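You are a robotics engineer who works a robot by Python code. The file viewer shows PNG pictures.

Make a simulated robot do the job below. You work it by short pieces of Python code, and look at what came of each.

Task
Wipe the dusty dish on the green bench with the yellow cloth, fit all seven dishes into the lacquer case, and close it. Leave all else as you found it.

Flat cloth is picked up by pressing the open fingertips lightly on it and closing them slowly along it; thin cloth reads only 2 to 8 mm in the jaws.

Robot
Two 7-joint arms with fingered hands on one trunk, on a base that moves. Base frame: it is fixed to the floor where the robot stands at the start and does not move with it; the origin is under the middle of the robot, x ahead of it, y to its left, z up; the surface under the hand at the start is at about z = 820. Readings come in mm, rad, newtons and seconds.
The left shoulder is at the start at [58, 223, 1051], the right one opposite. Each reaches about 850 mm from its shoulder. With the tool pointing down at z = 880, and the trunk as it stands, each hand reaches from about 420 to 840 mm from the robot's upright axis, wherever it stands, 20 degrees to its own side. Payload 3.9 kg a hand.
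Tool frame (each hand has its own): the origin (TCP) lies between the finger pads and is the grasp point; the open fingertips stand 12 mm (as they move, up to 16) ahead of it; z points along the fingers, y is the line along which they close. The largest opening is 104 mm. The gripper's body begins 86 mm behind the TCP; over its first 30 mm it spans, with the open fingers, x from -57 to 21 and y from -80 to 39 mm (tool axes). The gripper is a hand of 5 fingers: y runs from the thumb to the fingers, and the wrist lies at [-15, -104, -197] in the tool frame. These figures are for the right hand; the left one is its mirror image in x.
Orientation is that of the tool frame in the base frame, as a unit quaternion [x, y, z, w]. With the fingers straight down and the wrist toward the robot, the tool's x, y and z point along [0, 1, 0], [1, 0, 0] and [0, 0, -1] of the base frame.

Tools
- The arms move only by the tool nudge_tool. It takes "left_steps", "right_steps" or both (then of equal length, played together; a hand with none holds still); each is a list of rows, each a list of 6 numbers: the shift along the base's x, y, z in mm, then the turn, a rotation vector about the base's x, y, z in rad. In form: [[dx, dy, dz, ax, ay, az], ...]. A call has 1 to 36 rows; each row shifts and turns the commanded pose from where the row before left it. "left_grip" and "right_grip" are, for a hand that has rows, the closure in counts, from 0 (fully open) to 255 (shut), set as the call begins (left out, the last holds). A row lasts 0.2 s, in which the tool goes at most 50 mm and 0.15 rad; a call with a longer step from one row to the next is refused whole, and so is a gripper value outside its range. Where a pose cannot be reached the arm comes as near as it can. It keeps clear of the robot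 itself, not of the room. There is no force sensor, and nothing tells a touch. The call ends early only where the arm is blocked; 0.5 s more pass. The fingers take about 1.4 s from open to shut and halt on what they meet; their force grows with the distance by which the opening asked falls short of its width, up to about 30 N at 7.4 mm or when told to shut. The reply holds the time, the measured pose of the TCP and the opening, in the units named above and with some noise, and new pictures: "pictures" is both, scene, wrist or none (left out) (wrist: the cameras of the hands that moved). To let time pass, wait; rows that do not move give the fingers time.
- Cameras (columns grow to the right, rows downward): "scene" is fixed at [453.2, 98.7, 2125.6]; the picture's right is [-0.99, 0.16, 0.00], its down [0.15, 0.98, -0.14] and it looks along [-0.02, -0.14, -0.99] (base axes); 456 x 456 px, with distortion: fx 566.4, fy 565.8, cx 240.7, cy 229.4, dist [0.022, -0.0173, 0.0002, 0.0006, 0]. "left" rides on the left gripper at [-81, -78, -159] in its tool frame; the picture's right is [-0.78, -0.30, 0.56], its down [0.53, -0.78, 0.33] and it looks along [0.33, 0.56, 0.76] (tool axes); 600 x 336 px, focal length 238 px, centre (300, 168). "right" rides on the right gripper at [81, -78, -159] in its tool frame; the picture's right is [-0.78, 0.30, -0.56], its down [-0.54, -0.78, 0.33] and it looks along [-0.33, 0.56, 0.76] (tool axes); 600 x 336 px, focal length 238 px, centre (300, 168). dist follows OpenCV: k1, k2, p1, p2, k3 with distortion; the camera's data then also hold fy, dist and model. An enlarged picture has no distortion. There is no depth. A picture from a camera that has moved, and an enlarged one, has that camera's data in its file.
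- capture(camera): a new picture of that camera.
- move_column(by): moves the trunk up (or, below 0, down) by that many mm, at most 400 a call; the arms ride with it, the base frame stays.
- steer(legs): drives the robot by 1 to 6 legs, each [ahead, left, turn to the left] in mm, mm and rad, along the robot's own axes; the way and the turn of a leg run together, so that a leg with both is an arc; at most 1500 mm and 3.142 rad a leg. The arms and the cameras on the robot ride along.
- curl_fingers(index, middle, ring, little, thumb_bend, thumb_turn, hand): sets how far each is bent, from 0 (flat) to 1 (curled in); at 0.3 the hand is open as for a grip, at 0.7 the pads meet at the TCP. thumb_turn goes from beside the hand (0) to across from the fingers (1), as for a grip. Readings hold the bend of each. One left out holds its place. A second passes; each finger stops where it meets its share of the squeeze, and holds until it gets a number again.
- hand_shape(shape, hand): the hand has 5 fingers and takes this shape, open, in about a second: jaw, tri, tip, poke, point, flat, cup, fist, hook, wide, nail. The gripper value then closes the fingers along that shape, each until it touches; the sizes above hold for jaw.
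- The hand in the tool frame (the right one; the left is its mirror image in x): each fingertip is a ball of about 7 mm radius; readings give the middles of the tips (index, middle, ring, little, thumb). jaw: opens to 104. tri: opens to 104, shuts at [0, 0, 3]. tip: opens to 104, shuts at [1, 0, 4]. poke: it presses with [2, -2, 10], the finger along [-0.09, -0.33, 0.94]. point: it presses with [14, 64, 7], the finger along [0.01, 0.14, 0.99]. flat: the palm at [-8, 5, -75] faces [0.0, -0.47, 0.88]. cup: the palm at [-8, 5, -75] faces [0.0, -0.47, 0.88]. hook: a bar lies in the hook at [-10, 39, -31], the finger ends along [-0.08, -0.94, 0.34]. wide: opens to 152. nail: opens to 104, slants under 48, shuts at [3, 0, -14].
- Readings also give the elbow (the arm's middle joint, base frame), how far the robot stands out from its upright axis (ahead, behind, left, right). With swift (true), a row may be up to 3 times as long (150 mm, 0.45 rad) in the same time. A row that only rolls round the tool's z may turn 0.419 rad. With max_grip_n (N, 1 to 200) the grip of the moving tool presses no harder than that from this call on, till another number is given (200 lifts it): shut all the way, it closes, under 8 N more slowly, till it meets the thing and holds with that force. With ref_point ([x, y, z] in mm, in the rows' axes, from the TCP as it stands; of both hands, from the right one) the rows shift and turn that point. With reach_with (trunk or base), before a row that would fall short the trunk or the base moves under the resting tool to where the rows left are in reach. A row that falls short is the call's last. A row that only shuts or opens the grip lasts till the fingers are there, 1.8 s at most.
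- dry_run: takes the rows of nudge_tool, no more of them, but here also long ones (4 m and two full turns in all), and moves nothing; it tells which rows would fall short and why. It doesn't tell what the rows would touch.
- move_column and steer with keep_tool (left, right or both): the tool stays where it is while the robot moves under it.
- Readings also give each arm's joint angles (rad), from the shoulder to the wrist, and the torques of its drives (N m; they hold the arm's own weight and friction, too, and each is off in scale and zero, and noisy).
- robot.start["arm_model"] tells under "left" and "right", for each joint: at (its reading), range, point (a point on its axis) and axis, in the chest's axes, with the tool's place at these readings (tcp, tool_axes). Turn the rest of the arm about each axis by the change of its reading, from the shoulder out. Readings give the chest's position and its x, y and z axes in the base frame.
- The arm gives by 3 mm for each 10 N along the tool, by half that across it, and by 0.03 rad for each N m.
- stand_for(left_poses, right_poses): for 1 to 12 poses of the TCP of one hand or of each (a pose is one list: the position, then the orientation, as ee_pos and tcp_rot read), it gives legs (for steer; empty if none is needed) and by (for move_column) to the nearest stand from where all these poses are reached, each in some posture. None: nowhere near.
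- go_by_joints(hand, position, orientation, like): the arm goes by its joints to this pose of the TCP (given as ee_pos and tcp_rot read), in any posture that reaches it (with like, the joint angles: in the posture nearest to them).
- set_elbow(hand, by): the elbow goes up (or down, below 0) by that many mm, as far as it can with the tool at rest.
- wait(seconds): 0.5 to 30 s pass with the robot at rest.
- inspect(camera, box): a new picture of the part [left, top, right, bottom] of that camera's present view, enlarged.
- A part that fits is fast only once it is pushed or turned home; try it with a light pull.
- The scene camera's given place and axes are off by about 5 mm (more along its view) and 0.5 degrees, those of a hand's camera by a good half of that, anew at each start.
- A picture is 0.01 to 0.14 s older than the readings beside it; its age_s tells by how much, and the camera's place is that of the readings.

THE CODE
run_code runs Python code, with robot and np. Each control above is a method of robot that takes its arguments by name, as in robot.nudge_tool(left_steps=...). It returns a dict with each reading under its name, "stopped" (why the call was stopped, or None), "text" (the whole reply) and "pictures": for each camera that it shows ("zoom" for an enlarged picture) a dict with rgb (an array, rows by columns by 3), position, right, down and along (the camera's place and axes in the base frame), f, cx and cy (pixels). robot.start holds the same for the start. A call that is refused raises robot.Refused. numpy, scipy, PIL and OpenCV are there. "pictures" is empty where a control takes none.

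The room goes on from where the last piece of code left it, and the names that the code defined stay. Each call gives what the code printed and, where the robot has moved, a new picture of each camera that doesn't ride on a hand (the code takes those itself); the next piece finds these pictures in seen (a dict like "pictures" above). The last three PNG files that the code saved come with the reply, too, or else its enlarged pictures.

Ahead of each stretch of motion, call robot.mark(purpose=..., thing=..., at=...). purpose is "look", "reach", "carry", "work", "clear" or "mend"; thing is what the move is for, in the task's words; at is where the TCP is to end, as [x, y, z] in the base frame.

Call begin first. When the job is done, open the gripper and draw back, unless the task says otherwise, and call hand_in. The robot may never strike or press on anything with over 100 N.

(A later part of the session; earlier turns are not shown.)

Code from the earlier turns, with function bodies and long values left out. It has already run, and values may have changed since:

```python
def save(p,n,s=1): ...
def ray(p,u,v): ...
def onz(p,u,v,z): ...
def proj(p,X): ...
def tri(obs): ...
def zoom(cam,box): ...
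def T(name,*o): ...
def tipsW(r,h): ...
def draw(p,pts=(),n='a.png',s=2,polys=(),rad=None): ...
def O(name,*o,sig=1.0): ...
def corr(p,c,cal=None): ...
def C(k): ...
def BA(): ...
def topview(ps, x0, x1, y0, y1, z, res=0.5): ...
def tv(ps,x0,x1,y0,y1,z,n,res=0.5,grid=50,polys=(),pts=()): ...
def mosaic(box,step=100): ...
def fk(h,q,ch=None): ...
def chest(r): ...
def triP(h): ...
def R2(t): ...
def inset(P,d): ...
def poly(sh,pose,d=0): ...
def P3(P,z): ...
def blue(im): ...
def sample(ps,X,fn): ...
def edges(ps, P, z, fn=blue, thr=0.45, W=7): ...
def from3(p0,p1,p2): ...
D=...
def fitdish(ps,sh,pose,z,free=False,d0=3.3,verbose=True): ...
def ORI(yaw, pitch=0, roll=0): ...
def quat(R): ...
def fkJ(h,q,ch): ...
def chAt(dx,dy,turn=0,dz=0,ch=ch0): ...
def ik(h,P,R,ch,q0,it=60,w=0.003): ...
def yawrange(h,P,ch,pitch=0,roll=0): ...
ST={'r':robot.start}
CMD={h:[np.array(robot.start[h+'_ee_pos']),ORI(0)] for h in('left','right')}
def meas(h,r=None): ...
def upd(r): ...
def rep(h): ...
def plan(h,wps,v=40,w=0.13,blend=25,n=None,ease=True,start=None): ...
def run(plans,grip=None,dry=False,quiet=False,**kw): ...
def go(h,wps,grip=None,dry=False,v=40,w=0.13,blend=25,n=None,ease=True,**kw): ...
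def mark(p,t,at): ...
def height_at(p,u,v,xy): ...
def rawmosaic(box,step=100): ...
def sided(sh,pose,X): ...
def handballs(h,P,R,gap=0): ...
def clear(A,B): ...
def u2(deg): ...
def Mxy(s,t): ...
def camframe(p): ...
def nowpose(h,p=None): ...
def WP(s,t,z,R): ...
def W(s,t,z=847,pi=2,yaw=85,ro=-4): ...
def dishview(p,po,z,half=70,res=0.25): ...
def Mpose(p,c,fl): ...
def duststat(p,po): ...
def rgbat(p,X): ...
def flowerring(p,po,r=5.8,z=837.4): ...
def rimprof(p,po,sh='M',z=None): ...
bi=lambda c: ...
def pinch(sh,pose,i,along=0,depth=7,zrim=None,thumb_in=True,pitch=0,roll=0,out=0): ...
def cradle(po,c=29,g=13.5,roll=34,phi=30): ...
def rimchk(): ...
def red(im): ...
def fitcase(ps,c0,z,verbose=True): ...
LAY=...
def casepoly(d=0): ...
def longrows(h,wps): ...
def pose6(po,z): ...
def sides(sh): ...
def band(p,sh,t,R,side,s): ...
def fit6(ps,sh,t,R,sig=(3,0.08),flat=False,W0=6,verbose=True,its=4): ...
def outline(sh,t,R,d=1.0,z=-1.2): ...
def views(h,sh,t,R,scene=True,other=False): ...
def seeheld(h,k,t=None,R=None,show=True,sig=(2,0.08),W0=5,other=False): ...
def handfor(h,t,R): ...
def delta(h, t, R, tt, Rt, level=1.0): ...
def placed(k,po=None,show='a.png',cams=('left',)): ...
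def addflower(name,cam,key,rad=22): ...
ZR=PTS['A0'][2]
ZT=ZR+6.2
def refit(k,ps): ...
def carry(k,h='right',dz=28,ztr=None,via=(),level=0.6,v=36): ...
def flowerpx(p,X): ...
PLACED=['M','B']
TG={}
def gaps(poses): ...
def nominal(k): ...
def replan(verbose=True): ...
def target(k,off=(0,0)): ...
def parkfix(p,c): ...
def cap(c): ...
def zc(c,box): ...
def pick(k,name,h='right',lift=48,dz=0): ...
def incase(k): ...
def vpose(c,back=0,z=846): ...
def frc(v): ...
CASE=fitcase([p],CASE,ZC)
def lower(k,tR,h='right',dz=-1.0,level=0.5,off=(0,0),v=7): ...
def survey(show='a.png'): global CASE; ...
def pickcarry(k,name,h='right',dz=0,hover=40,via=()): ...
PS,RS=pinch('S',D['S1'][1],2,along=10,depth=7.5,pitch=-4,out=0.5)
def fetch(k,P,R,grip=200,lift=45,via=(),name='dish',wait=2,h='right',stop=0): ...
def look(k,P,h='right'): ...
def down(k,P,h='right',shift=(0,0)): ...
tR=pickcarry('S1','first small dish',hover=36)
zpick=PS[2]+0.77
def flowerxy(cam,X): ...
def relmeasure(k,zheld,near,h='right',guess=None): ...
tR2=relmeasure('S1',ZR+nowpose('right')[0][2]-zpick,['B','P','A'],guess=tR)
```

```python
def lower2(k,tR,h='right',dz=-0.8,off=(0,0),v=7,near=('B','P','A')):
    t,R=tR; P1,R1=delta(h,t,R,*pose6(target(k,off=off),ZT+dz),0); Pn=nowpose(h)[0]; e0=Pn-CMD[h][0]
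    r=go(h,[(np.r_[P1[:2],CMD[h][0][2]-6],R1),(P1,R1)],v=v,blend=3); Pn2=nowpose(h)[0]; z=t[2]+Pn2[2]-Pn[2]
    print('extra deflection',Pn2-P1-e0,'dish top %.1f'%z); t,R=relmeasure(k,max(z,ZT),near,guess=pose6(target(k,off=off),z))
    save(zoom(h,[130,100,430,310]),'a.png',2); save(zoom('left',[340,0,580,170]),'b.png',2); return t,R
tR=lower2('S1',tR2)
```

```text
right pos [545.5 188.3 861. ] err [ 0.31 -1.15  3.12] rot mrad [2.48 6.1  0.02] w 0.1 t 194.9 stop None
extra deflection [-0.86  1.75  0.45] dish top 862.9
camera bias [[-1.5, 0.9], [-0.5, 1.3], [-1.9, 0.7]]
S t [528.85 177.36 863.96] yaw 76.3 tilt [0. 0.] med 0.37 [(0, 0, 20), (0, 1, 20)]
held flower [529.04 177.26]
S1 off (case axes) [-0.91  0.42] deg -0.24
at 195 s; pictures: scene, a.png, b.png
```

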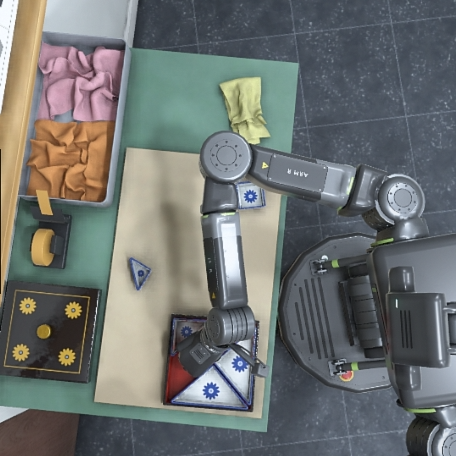

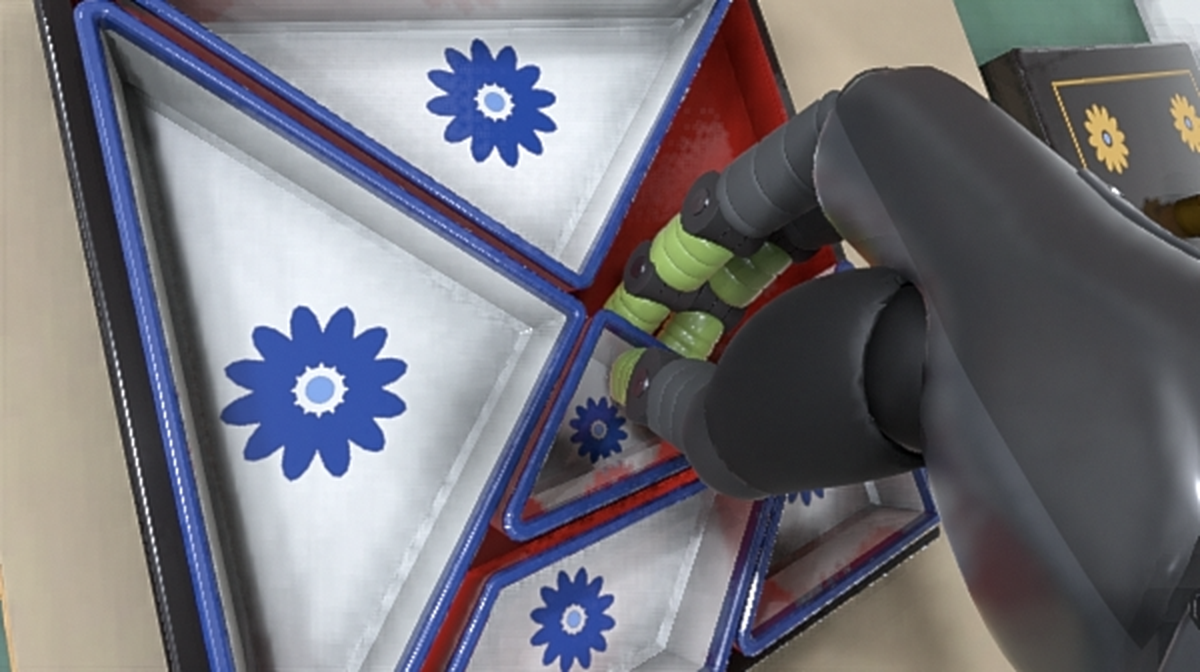

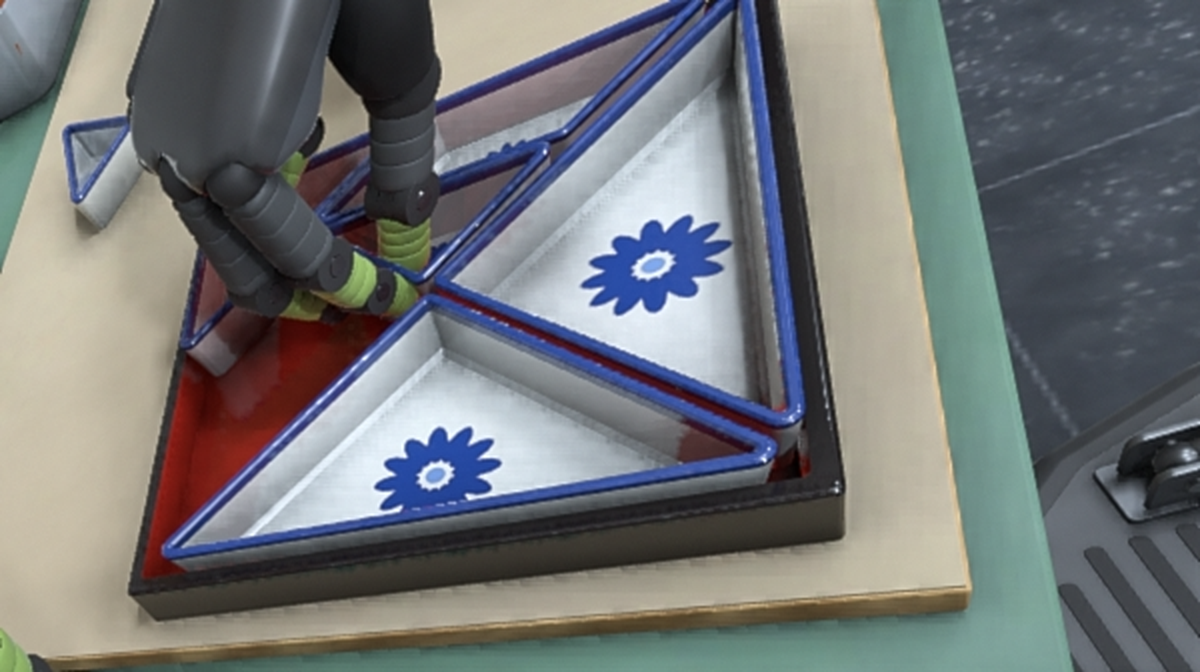

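```python
D['S1']=('S',np.r_[tR[0][:2],np.arctan2(tR[1][1,0],tR[1][0,0])]); PLACED.append('S1')
D['Q'][1][2]+=np.pi/2
PQ,RQ=pinch('Q',D['Q'][1],0,along=6,depth=7.5,pitch=-5); print(PQ,np.degrees(np.arctan2(RQ[1,1],RQ[0,1])))
fetch('Q',PQ,RQ,grip=222,name='square dish',stop=26)
survey()
```

```text
[ 388.28 -118.33  852.84] 87.19914734501798
17 rows: every row is in reach
right fingertips at the last pose, as now bent (base frame): [[380.0, -114.0, 876.0], [397.0, -115.0, 876.0], [413.0, -119.0, 946.0], [425.0, -121.0, 951.0], [388.0, -127.0, 879.0]]
right pos [ 387.8 -120.   879.8] err [-0.48 -1.67  0.96] rot mrad [-0.57  7.91  0.5 ] w 14.7 t 200.2 stop None
[150.5, -376.1, 1056.0] [1.759, 1.595, -1.461, 2.257, 2.082, -1.312, -0.887]
off [-1.13 -0.89 26.35]
[ 378.71 -105.08  873.98] [-9.62 15.61 73.26 48.03]
[ 396.55 -106.82  874.52] [-8.75 33.51 72.39 30.13]
[ 385.97 -134.59  877.4 ] [19.5  24.31 44.14 39.33]
Q t [ 392.14 -147.73  857.76] yaw 87.2 tilt [0. 0.] med 0.32 [(0, 0, 11), (0, 1, 19), (0, 2, 20), (0, 3, 13)]
   expected [ 392.87 -147.26]
case [538.68 205.5 ] ang -13.89 half 91.75 rms 0.02 [31  3  1 22]
M [ 1.79 -0.36] 1.31 | B [-2.78 -0.4 ] 0.19 | A [-3.12  2.17] -0.35 | P [ 0.43 -2.12] 0.76 | S1 [-0.39  0.39] 0.85 | 
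B-wall -0.2/0.3 B-S1 3.6/3.1 B-P 6.0/5.5 A-S2 3.5/3.2 A-Q 4.6/3.9 A-wall 1.1/0.1 A-B 4.3/3.2 M-wall 0.6/2.2 M-Q 4.0/4.7 M-P 2.7/3.1 M-wall 1.3/2.9 S2-wall 2.2/2.3 Q-S2 3.2/3.5 Q-S1 3.5/3.2 P-wall -0.1/0.8 P-S1 4.3/4.2
at 200 s; pictures: scene, b.png, a.png
```

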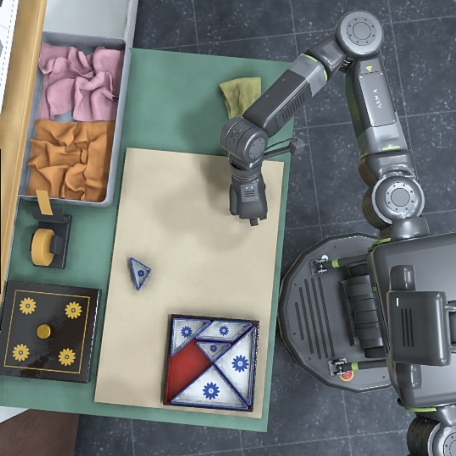

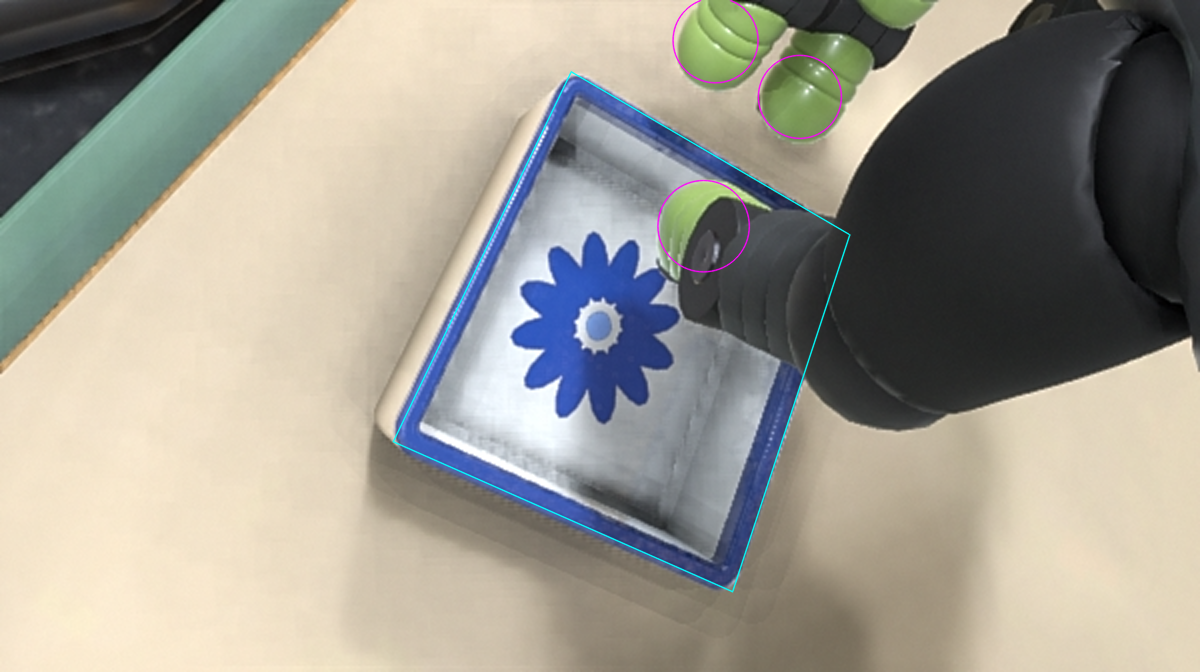

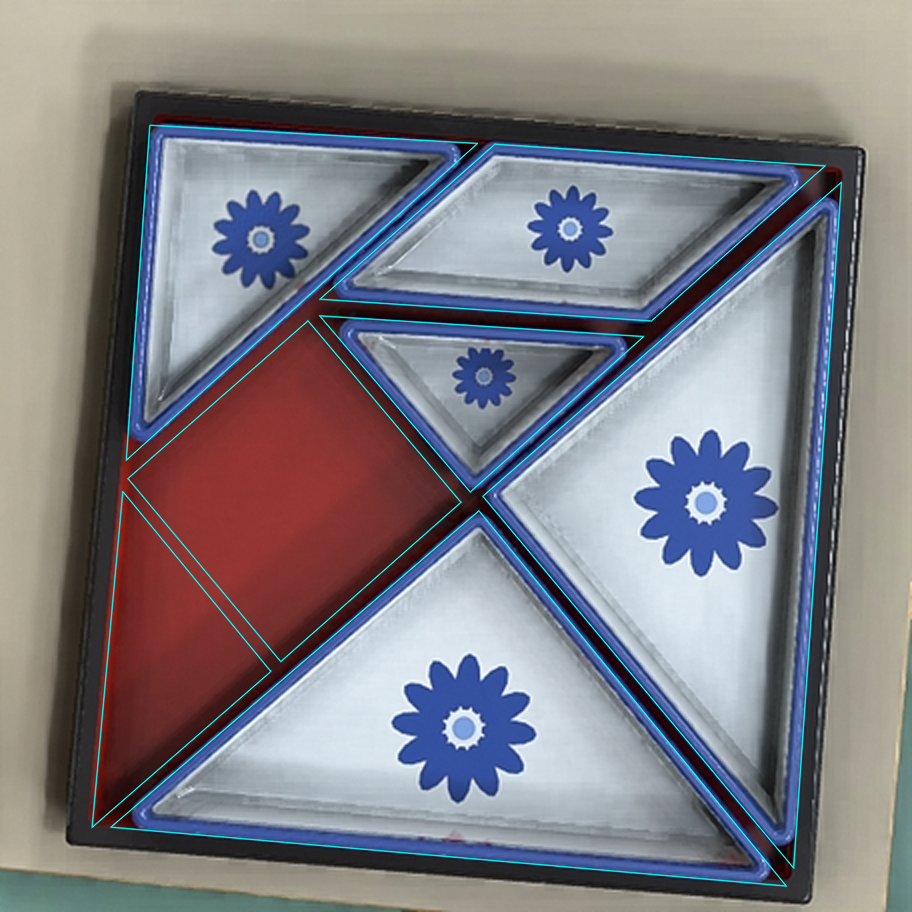

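```python
down('Q',PQ); zpick=nowpose('right')[0][2]
tR=pickcarry('Q','square dish',hover=36)
tR2=relmeasure('Q',ZR+nowpose('right')[0][2]-zpick,['B','A'],guess=tR); print(tR2[0])
```

```text
right pos [ 388.8 -120.1  854.5] err [-0.27 -2.39  2.01] rot mrad [-0.57  7.91  0.5 ] w 14.7 t 201.6 stop None
[151.7, -377.3, 1052.8] [1.702, 1.597, -1.503, 2.26, 2.032, -1.243, -0.923]
off [0.06 0.48 1.67]
[ 379.89 -103.71  849.31] [-11.04  16.73  74.68  46.91]
[ 397.73 -105.45  849.84] [-10.18  34.63  73.82  29.01]
[ 387.17 -133.22  852.71] [18.07 25.43 45.56 38.21]
Q t [ 392.76 -147.22  857.76] yaw 87.3 tilt [0. 0.] med 0.33 [(0, 0, 9), (0, 1, 20), (0, 2, 20), (0, 3, 9)]
   expected [ 392.87 -147.26]
[[8.7, 5.8, 2.9], [-8.0, 4.6, 3.0]] [0.6, -7.0, 2.2]
Q t [ 390.84 -149.1   860.2 ] yaw 84.9 tilt [ 0.09 -0.07] med 0.15 [(0, 0, 4), (0, 1, 20), (0, 2, 20), (0, 3, 12), (1, 1, 3)]
18 rows: every row is in reach
right fingertips at the last pose, as now bent (base frame): [[606.0, 226.0, 890.0], [615.0, 211.0, 890.0], [619.0, 194.0, 955.0], [626.0, 185.0, 961.0], [600.0, 212.0, 892.0]]
right pos [606.  218.9 892.8] err [-0.96  1.93  1.25] rot mrad [ 3.27 -0.46  4.25] w 0.1 t 208.3 stop None
[[8.7, 5.8, 2.9], [-8.2, 5.1, 3.9]] [0.0, -6.6, 2.6] [448.2, -131.3, 1113.7] [1.95, 0.323, -1.674, 1.67, 1.356, -1.114, 0.843]
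Q t [583.06 197.11 897.41] yaw 31.4 tilt [1.84 0.86] med 0.31 [(0, 0, 4), (0, 1, 20), (0, 2, 17), (0, 3, 12), (1, 1, 10), (2, 0, 12)]
target [582.85 196.78] 31.6 899.2554548483936 hand off [-0.59  1.22  0.35]
camera bias [[-0.6, -0.4], [-1.6, -0.2]]
Q t [583.62 196.35 895.15] yaw 31.7 tilt [0. 0.] med 0.40 [(0, 0, 4), (0, 1, 20), (0, 2, 18), (0, 3, 11)]
held flower [583.15 196.82]
Q off (case axes) [1.88 0.35] deg 0.13
[584.76 196.67 894.45]
at 208 s; pictures: scene, a.png, b.png, c.png
```

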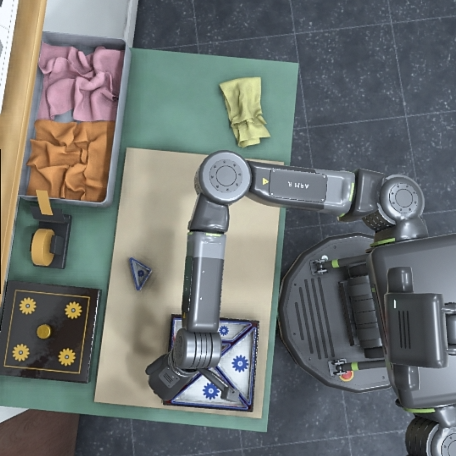

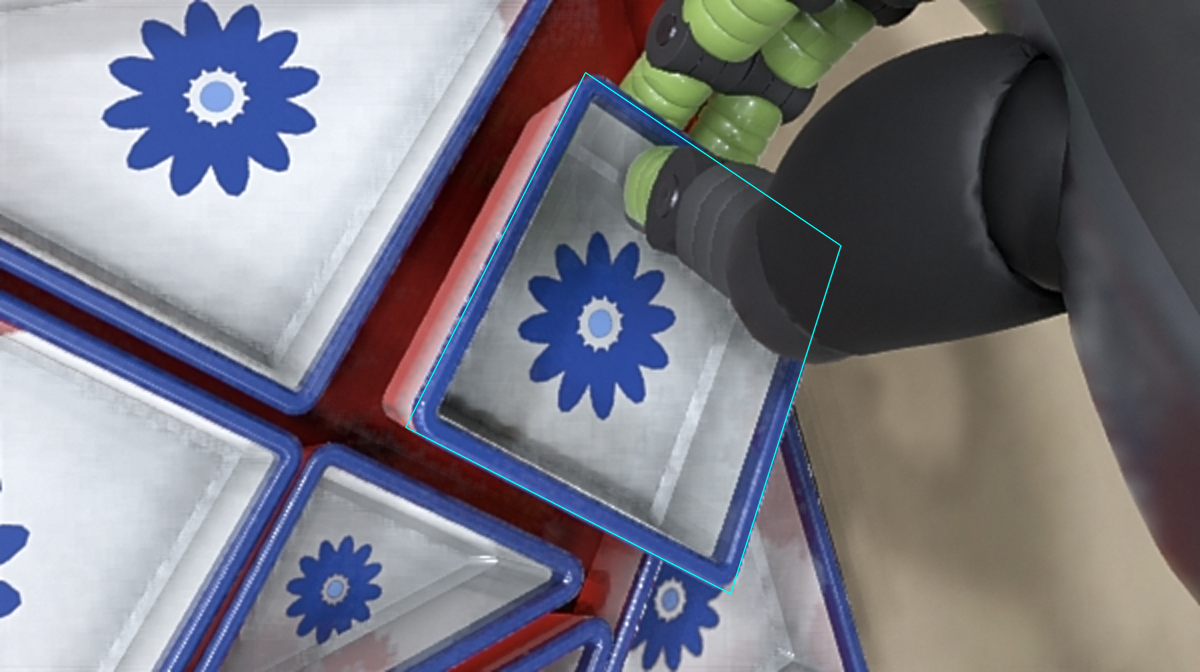

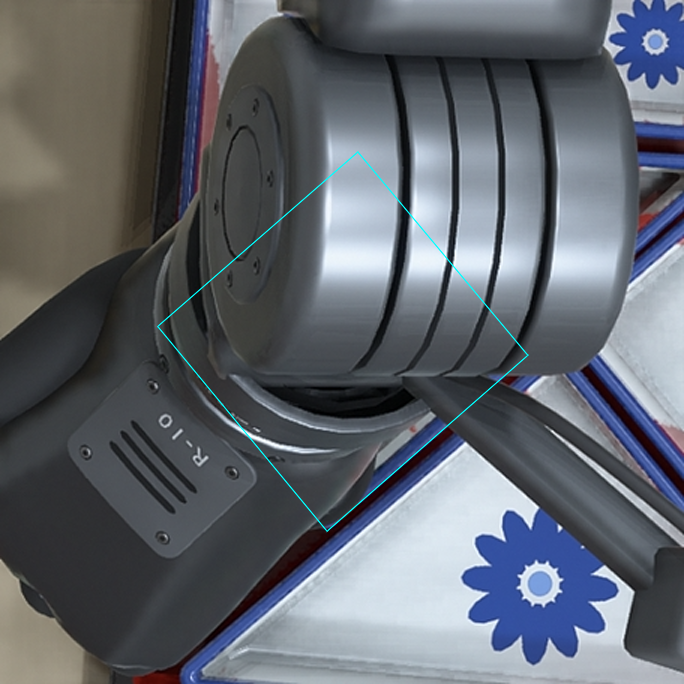

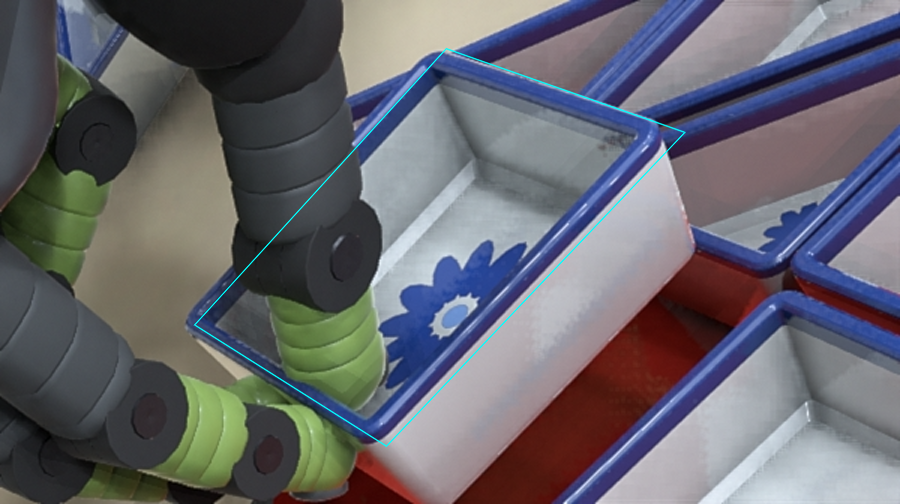

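```python
tR=lower2('Q',tR2,off=(-0.6,-0.9),dz=-0.5,near=('B','A'))
```

```text
right pos [603.6 214.5 862.6] err [-0.69 -1.8   2.74] rot mrad [-0.57  1.19 -2.27] w 0.1 t 210.1 stop None
extra deflection [ 1.16 -1.03  2.5 ] dish top 865.3
Traceback (most recent call last):
  File "code94", line 4, in flowerxy
    p=zc(cam,[q[0]-38,q[1]-38,q[0]+38,q[1]+38] if cam=='scene' else [q[0]-50,q[1]-28,q[0]+50,q[1]+28]); c,_=flowerpx(p,X); return onz(p,c[0],c[1],X[2])[:2]
  File "code78", line 41, in zc
    def zc(c,box): return parkfix(_zc(c,box),c)
                                  ~~~^^^^^^^
  File "code16", line 52, in zc
    def zc(c,box): return corr(zoom(c,box),c[0])
                               ~~~~^^^^^^^
  File "code3", line 24, in zoom
    return robot.inspect(camera=cam,box=[int(b) for b in box])['pictures']['zoom']
           ~~~~~~~~~~~~~^^^^^^^^^^^^^^^^^^^^^^^^^^^^^^^^^^^^^^
Refused: 343 is not a number from 0 to 336
at 210 s; pictures: scene
```

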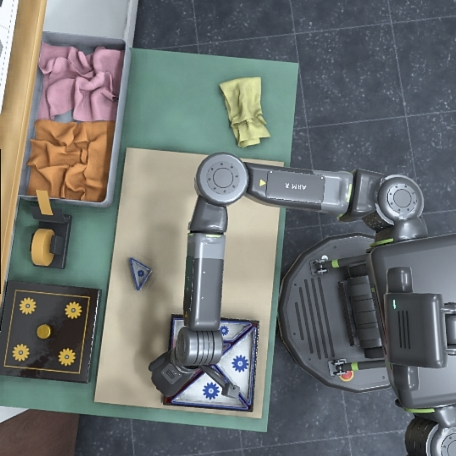

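```python
def zoom(cam,box):
    H_,W_=(456,456) if cam=='scene' else (336,600); b=np.array(box,float)
    for i,m in((0,W_),(1,H_)):
        s=min(0,b[i])+max(0,b[i+2]-m); b[i]-=s; b[i+2]-=s
    b=np.clip(b,0,[W_,H_,W_,H_]); return robot.inspect(camera=cam,box=[int(x) for x in b])['pictures']['zoom']
tR=relmeasure('Q',ZT+1,['A','S1'],guess=pose6(target('Q'),ZT))
save(zoom('right',[130,100,430,336]),'a.png',2); save(zoom('left',[330,20,490,130]),'b.png',2); print(ST['r']['right_fingertips'])
```

```text
camera bias [[-1.3, 0.9], [-1.5, 1.7]]
Q t [582.49 194.04 864.96] yaw 31.4 tilt [0. 0.] med 0.26 [(0, 0, 4), (0, 1, 20), (0, 2, 20)]
held flower [582.36 194.41]
Q off (case axes) [ 1.99 -3.7 ] deg -0.23
[[8.1, 6.1, 2.6], [-8.2, 4.9, 4.0], [-25.1, -3.6, -64.4], [-37.2, -6.0, -69.6], [0.0, -6.6, 2.6]]
at 210 s; pictures: a.png, b.png
```

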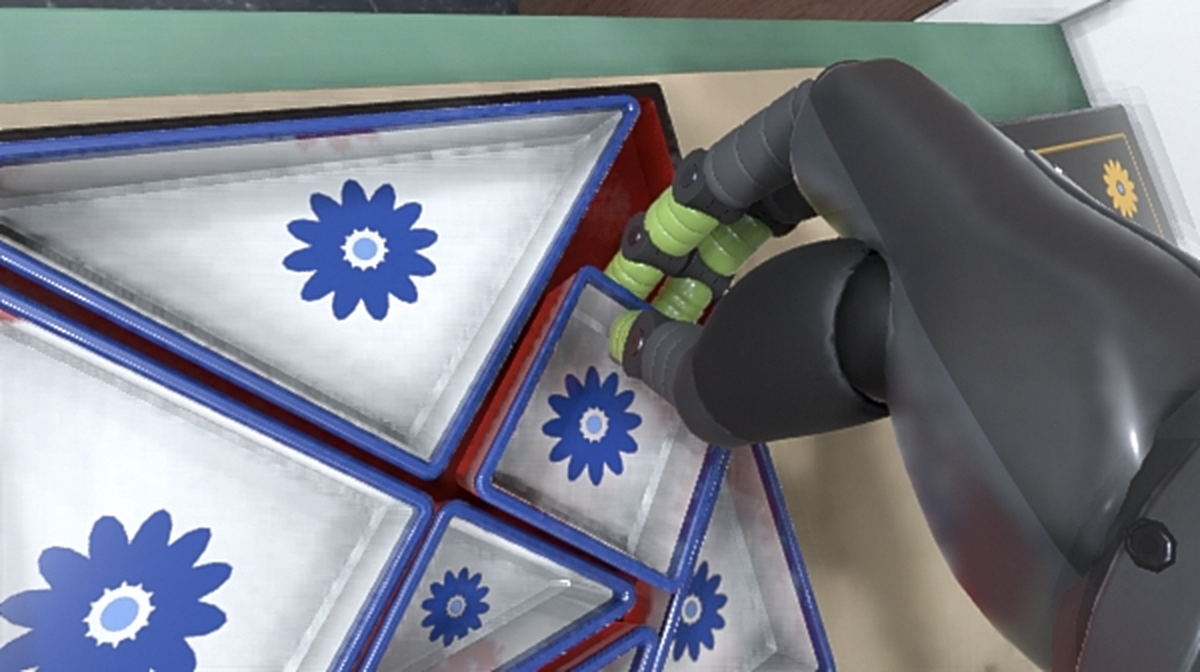

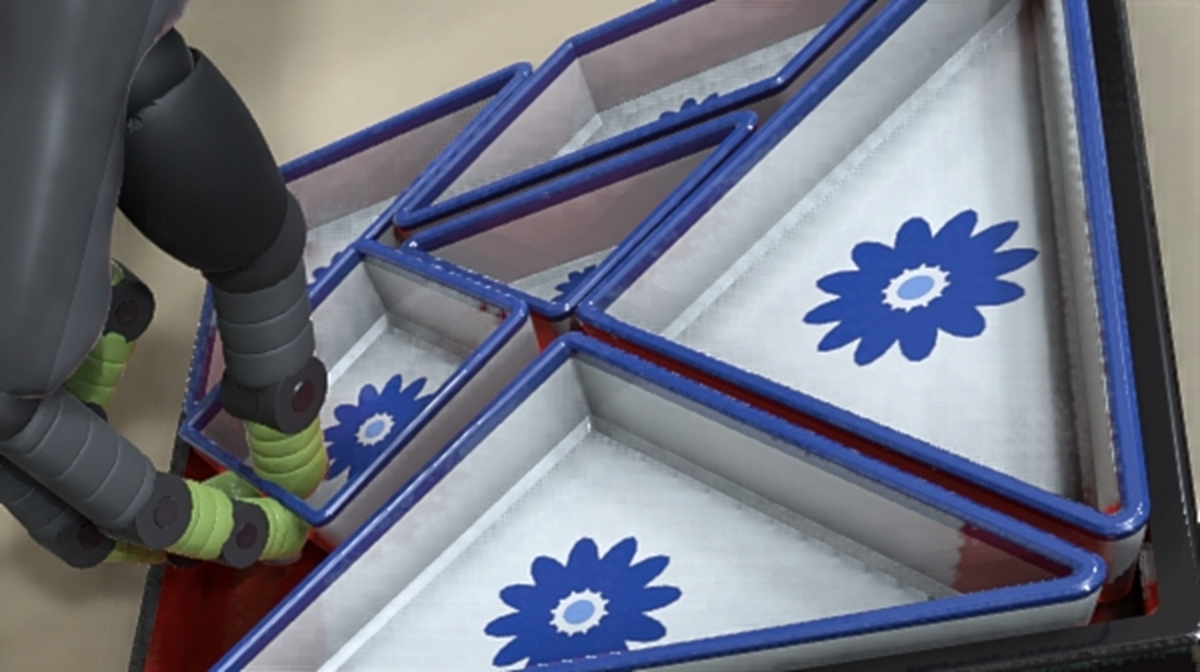

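```python
print(D); print(LAY); print(TG); print(CASE); print(CMD)
print(nowpose('right'))
```

```text
{'A': ('L', array([550.57, 266.6 ,  -1.82])), 'S1': ('S', array([531.2 , 176.85,   1.34])), 'Q': ('Q', array([ 392.87, -147.26,    1.52])), 'P': ('P', array([500.54, 143.22,  -0.23])), 'S2': ('S', array([666.87, -13.5 ,  -3.05])), 'B': ('L', array([477.64, 220.18,  -0.24])), 'M': ('M', array([584.17, 132.08,  -1.  ]))}
{'B': ('L', [-60, 0], 0), 'A': ('L', [0, 60], -90), 'M': ('M', [60, -60], -45), 'S2': ('S', [75, 45], 180), 'S1': ('S', [0, -30], 90), 'Q': ('Q', [45, 0], 45), 'P': ('P', [-22.5, -67.5], 0)}
{'M': array([584.17, 132.08,  -1.  ]), 'B': array([477.64, 220.18,  -0.24]), 'A': array([550.57, 266.6 ,  -1.82]), 'S2': array([623.64, 234.4 ,   2.9 ]), 'S1': array([531.2 , 176.85,   1.34]), 'Q': array([582.85, 196.78,   0.55]), 'P': array([500.54, 143.22,  -0.23])}
[538.68 205.5   -0.24  91.8 ]
{'left': [array([625., 405., 945.]), array([[ 0.95,  0.31,  0.04],
       [ 0.31, -0.94, -0.13],
       [ 0.  ,  0.14, -0.99]])], 'right': [array([604.29, 216.3 , 859.86]), array([[-0.56,  0.83, -0.07],
       [ 0.83,  0.55, -0.05],
       [ 0.  , -0.09, -1.  ]])]}
(array([604.86, 216.48, 862.71]), array([[-0.55,  0.83, -0.07],
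       [ 0.83,  0.55, -0.04],
       [ 0.  , -0.08, -1.  ]]))
at 210 s; pictures: none, as the robot has not moved
```

```python
save(zoom('right',[130,100,430,310]),'a.png',2); save(zoom('left',[340,0,580,170]),'b.png',2); save(zoom('scene',[155,303,265,413]),'c.png',1)
```

```text
at 210 s; pictures: a.png, b.png, c.png
```

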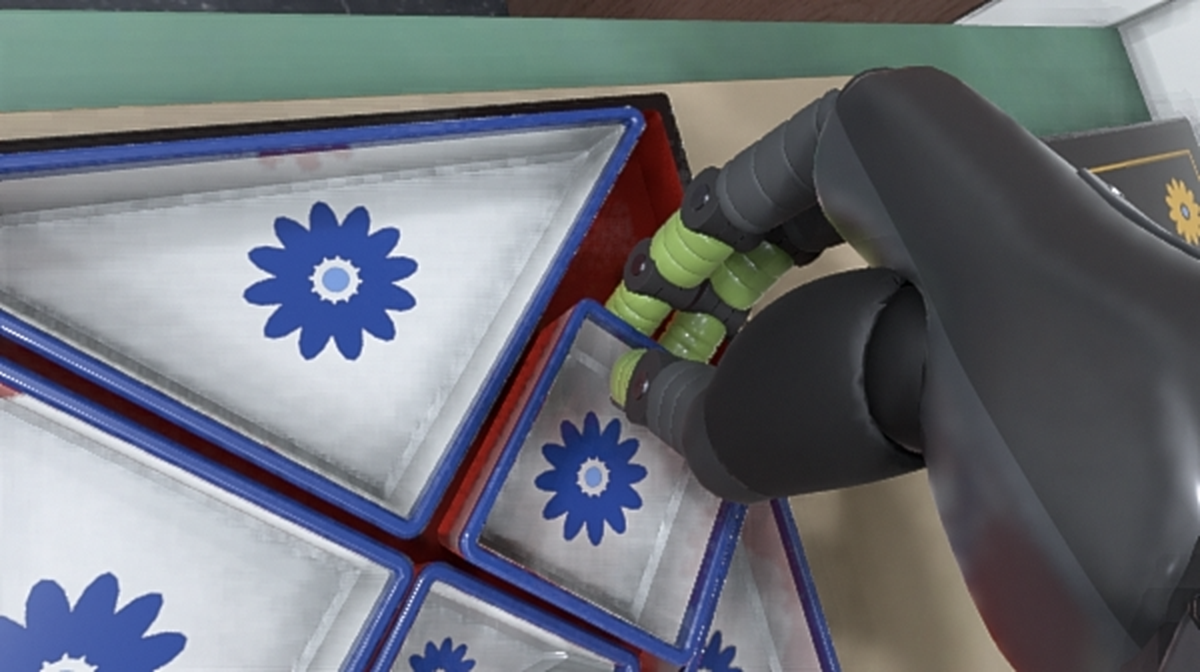

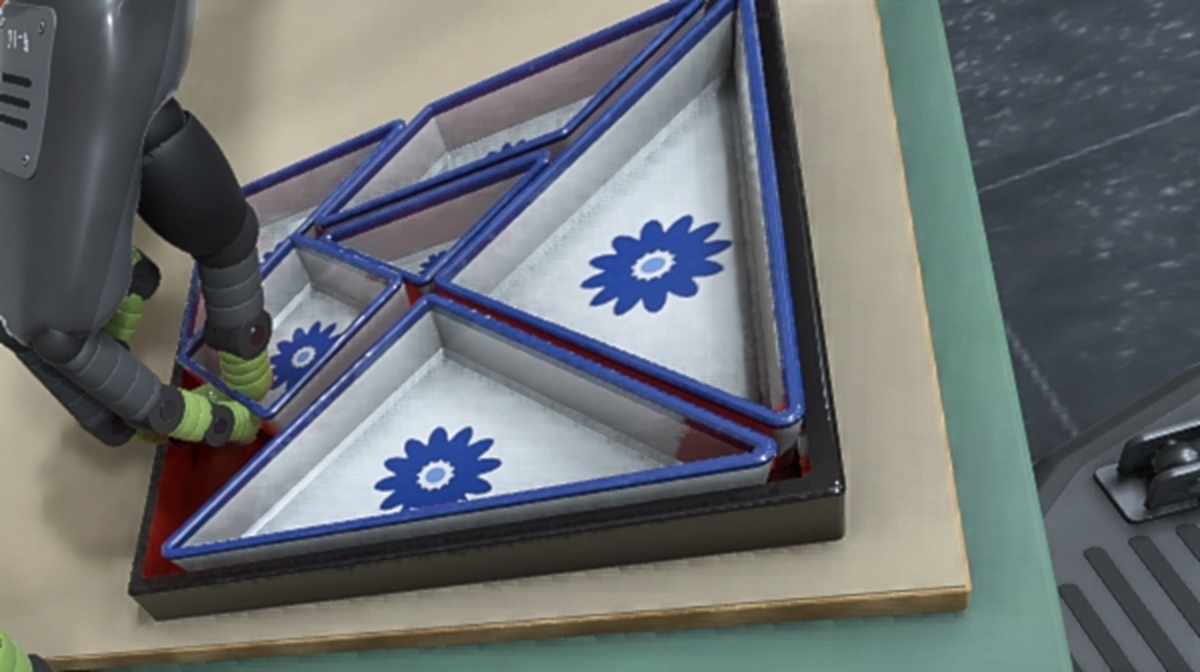

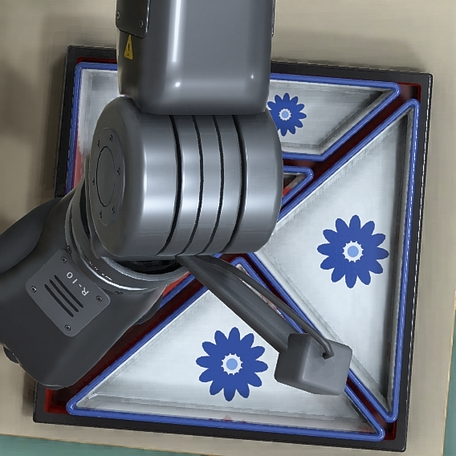

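```python
d=R2(CASE[2])@np.array([-2.0,3.0]); Pn=nowpose('right')[0]
mark('carry','square dish',CMD['right'][0]+np.r_[d,-1])
r=go('right',[(CMD['right'][0]+np.r_[d,-1.0],None)],v=3)
Pn2=nowpose('right')[0]; print(Pn2-Pn, Pn2-CMD['right'][0])
tR=relmeasure('Q',ZT,('B','P','A'),guess=pose6(target('Q'),ZT))
save(zoom('right',[130,100,430,310]),'a.png',2); save(zoom('left',[340,0,580,170]),'b.png',2)
```

```text
right pos [602.8 217.1 859.4] err [-0.27 -2.59  0.54] rot mrad [-0.53  1.27 -0.51] w 0.1 t 211.0 stop None
[-2.34  1.96 -2.64] [-0.55 -1.25  1.21]
Traceback (most recent call last):
  File "code102", line 5, in <module>
    tR=relmeasure('Q',ZT,('B','P','A'),guess=pose6(target('Q'),ZT))
  File "code94", line 6, in relmeasure
    offs=np.array([flowerxy(h,np.r_[D[m][1][:2],ZT-19.2])-D[m][1][:2] for m in near]); print('camera bias',np.round(offs,1).tolist()); b=offs.mean(0)
                   ~~~~~~~~^^^^^^^^^^^^^^^^^^^^^^^^^^^^^^
  File "code94", line 4, in flowerxy
    p=zc(cam,[q[0]-38,q[1]-38,q[0]+38,q[1]+38] if cam=='scene' else [q[0]-50,q[1]-28,q[0]+50,q[1]+28]); c,_=flowerpx(p,X); return onz(p,c[0],c[1],X[2])[:2]
                                                                                                            ~~~~~~~~^^^^^
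  File "code77", line 5, in flowerpx
    dark=(b>0.75*np.percentile(b[near],90))&near; thr=np.median(L[dark])*1.3
                 ~~~~~~~~~~~~~^^^^^^^^^^^^
IndexError: index -1 is out of bounds for axis 0 with size 0
at 211 s; pictures: scene, 569_zoom.png, 571_zoom.png
```

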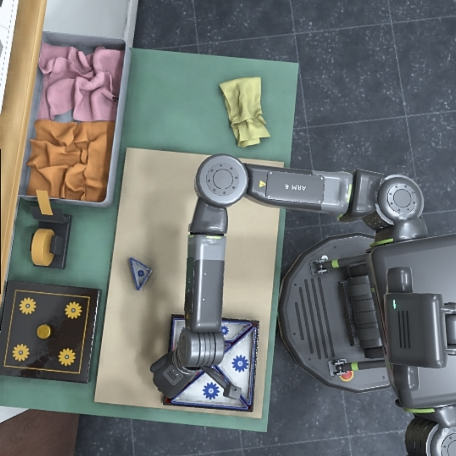

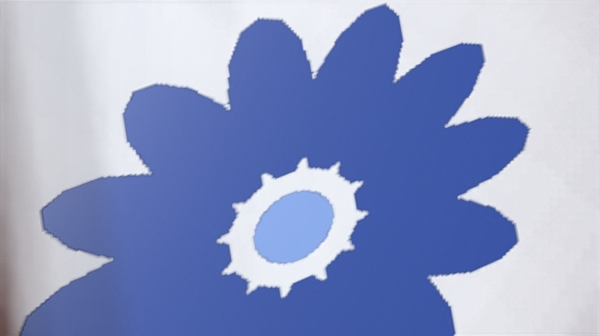

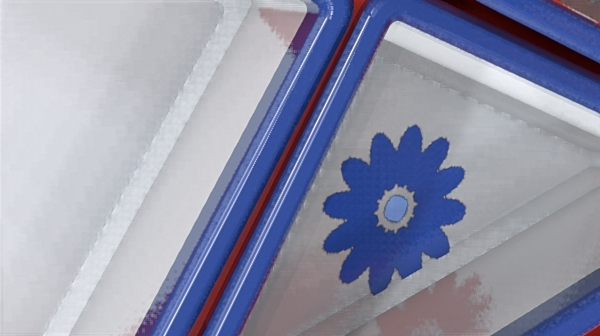

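```python
tR=relmeasure('Q',ZT,('B','A'),guess=pose6(target('Q'),ZT))
save(zoom('right',[130,100,430,310]),'a.png',2); save(zoom('left',[340,0,580,170]),'b.png',2); save(zoom('left',[365,45,455,125]),'c.png',2)
```

```text
camera bias [[-0.8, -0.5], [-1.6, -0.1]]
Q t [579.85 196.28 863.96] yaw 31.6 tilt [0. 0.] med 0.36 [(0, 0, 4), (0, 1, 20), (0, 2, 20), (0, 3, 12)]
held flower [579.4  196.72]
Q off (case axes) [-1.68 -0.62] deg 0.01
at 211 s; pictures: a.png, b.png, c.png
```

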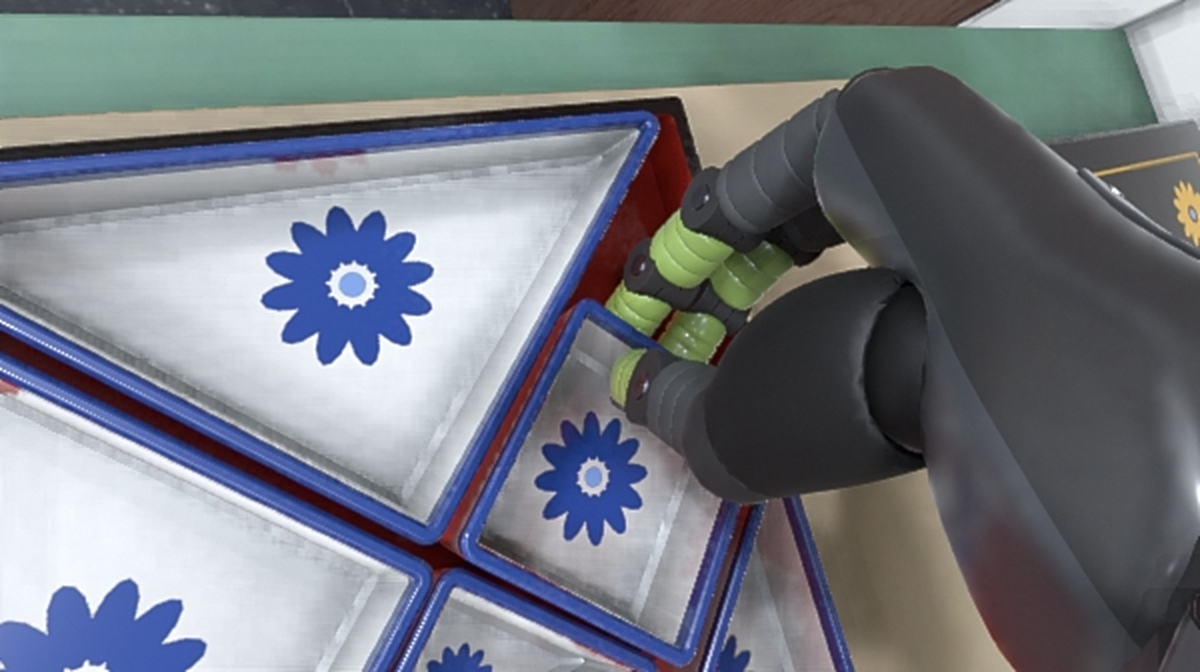

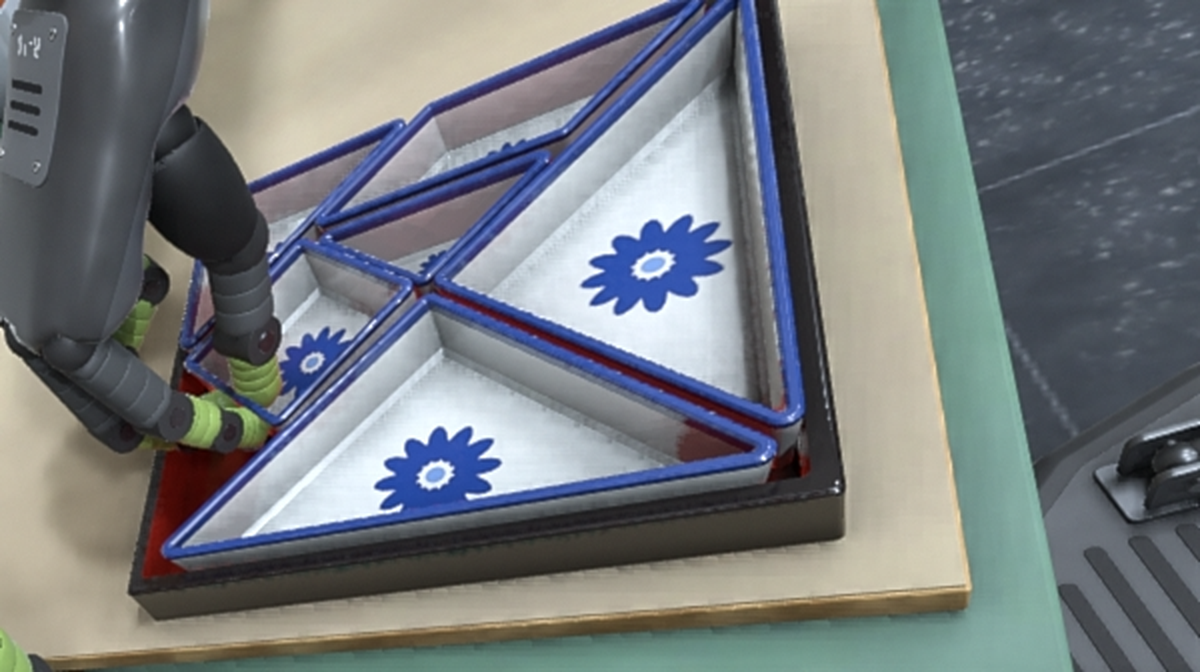

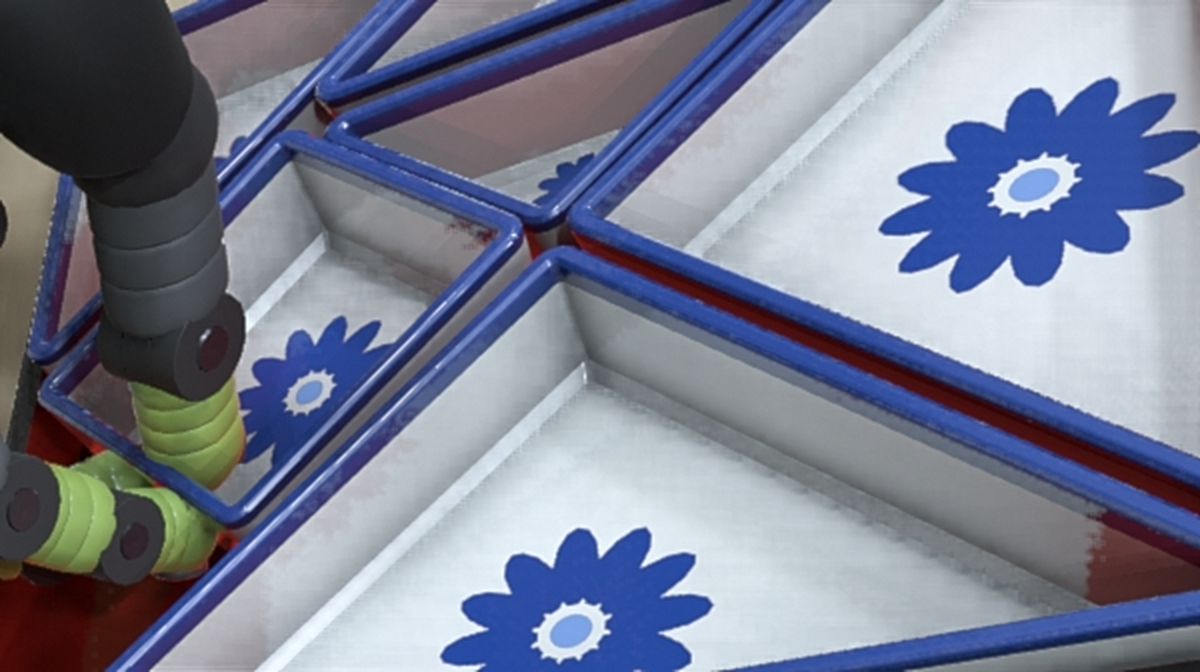

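```python
t,R=tR; D['Q']=('Q',np.r_[t[:2],np.arctan2(R[1,0],R[0,0])]); PLACED.append('Q'); replan()
p0=zc('scene',[118,252,162,296]); t,R=fit6([p0],'S',*pose6(D['S2'][1],ZR),flat=True,W0=1.5)
print(t,np.degrees(np.arctan2(R[1,0],R[0,0])))
D['S2']=('S',np.r_[t[:2],np.arctan2(R[1,0],R[0,0])])
draw(p0,[],'a.png',polys=[P3(poly('S',D['S2'][1],1),ZR-1.2)])
print(ST['r']['right_fingertips'])
print(poly('S',D['S2'][1],0))
for pit in (0,-3):
    Pp,Rp=pinch('S',D['S2'][1],1,0,4.5,pitch=pit); print(Pp,Rp)
    Pq,Rq=pinch('S',target('S2'),1,0,4.5,zrim=ZT,pitch=pit); print(Pq,Rq)
```

```text
B-wall -0.2/0.3 B-S1 3.6/3.1 B-P 6.0/5.5 A-S2 4.0/3.6 A-Q 3.9/3.2 A-wall 1.1/0.1 A-B 4.3/3.2 M-wall 0.6/2.2 M-Q 4.7/5.4 M-P 2.7/3.1 M-wall 1.3/2.9 S2-wall 2.7/2.8 Q-S2 3.6/4.0 Q-S1 1.9/1.6 P-wall -0.1/0.8 P-S1 4.3/4.2
S t [666.71 -13.49 857.06] yaw -175.0 tilt [0. 0.] med 0.47 [(0, 0, 20), (0, 1, 33), (0, 2, 20)]
[666.71 -13.49 857.06] -175.00727654488523
[[8.1, 6.1, 2.6], [-8.2, 4.9, 4.0], [-25.1, -3.6, -64.4], [-37.2, -6.0, -69.6], [0.0, -6.6, 2.6]]
[[636.82 -16.1 ]
 [685.57 -57.02]
 [677.74  32.64]]
[678.6  -12.45 855.86] [[-0.09  1.    0.  ]
 [ 1.    0.09  0.  ]
 [ 0.    0.   -1.  ]]
[634.49 230.56 862.06] [[ 0.24  0.97  0.  ]
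 [ 0.97 -0.24  0.  ]
 [ 0.    0.   -1.  ]]
[678.77 -12.44 855.85] [[-0.09  0.99 -0.05]
 [ 1.    0.09 -0.  ]
 [ 0.   -0.05 -1.  ]]
[634.66 230.51 862.05] [[ 0.24  0.97 -0.05]
 [ 0.97 -0.24  0.01]
 [ 0.   -0.05 -1.  ]]
at 211 s; pictures: a.png
```

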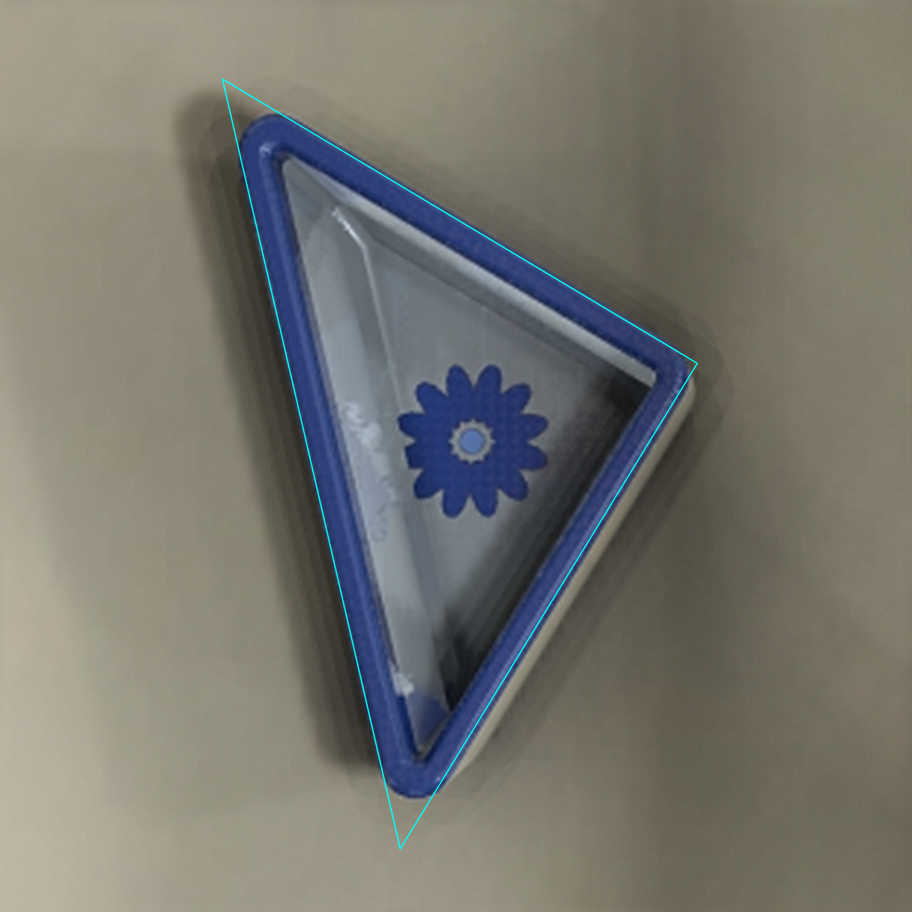

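```python
Pp,Rp=pinch('S',D['S2'][1],1,0,4.8,pitch=-3)
fetch('S2',Pp,Rp,grip=222,name='small triangular dish',stop=26)
survey()
```

```text
14 rows: every row is in reach
right fingertips at the last pose, as now bent (base frame): [[683.0, -5.0, 879.0], [684.0, -22.0, 878.0], [680.0, -39.0, 948.0], [679.0, -51.0, 953.0], [671.0, -14.0, 881.0]]
right pos [678.7 -12.9 882.3] err [-0.04 -0.46  0.75] rot mrad [-0.52  1.43  3.46] w 15.5 t 215.7 stop None
[380.0, -260.4, 1098.2] [1.955, 0.777, -1.744, 1.703, 1.25, -1.141, 0.939]
off [ 0.31  0.26 26.15]
[690.62  -1.21 877.3 ] [45.99 -9.89 31.63]
[693.69 -17.9  877.26] [ 35.18 -11.5   44.72]
[663.77 -13.31 879.77] [19.46 17.92 18.84]
S t [666.72 -11.54 857.76] yaw -175.2 tilt [0. 0.] med 0.41 [(0, 0, 6), (0, 1, 20), (0, 2, 19)]
   expected [666.71 -13.49]
case [538.58 205.55] ang -13.93 half 91.75 rms 0.01 [31  3  1 25]
M [ 1.95 -0.2 ] 1.60 | B [-2.68 -0.44] 0.23 | A [-2.99  2.14] -0.30 | P [ 0.66 -2.12] 0.75 | S1 [-1.92  0.27] 1.04 | Q [-2.1   1.65] 0.40 | 
B-wall -0.2/0.4 B-S1 2.6/1.9 B-P 6.0/5.5 A-S2 4.0/3.7 A-Q 3.3/2.7 A-wall 1.1/0.2 A-B 4.3/3.3 M-wall 0.3/2.3 M-Q 4.8/5.8 M-P 2.5/3.3 M-wall 1.2/3.2 S2-wall 2.8/2.8 Q-S2 3.7/4.0 Q-S1 2.9/2.4 P-wall -0.1/0.8 P-S1 4.3/3.9
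at 216 s; pictures: scene, b.png, a.png
```

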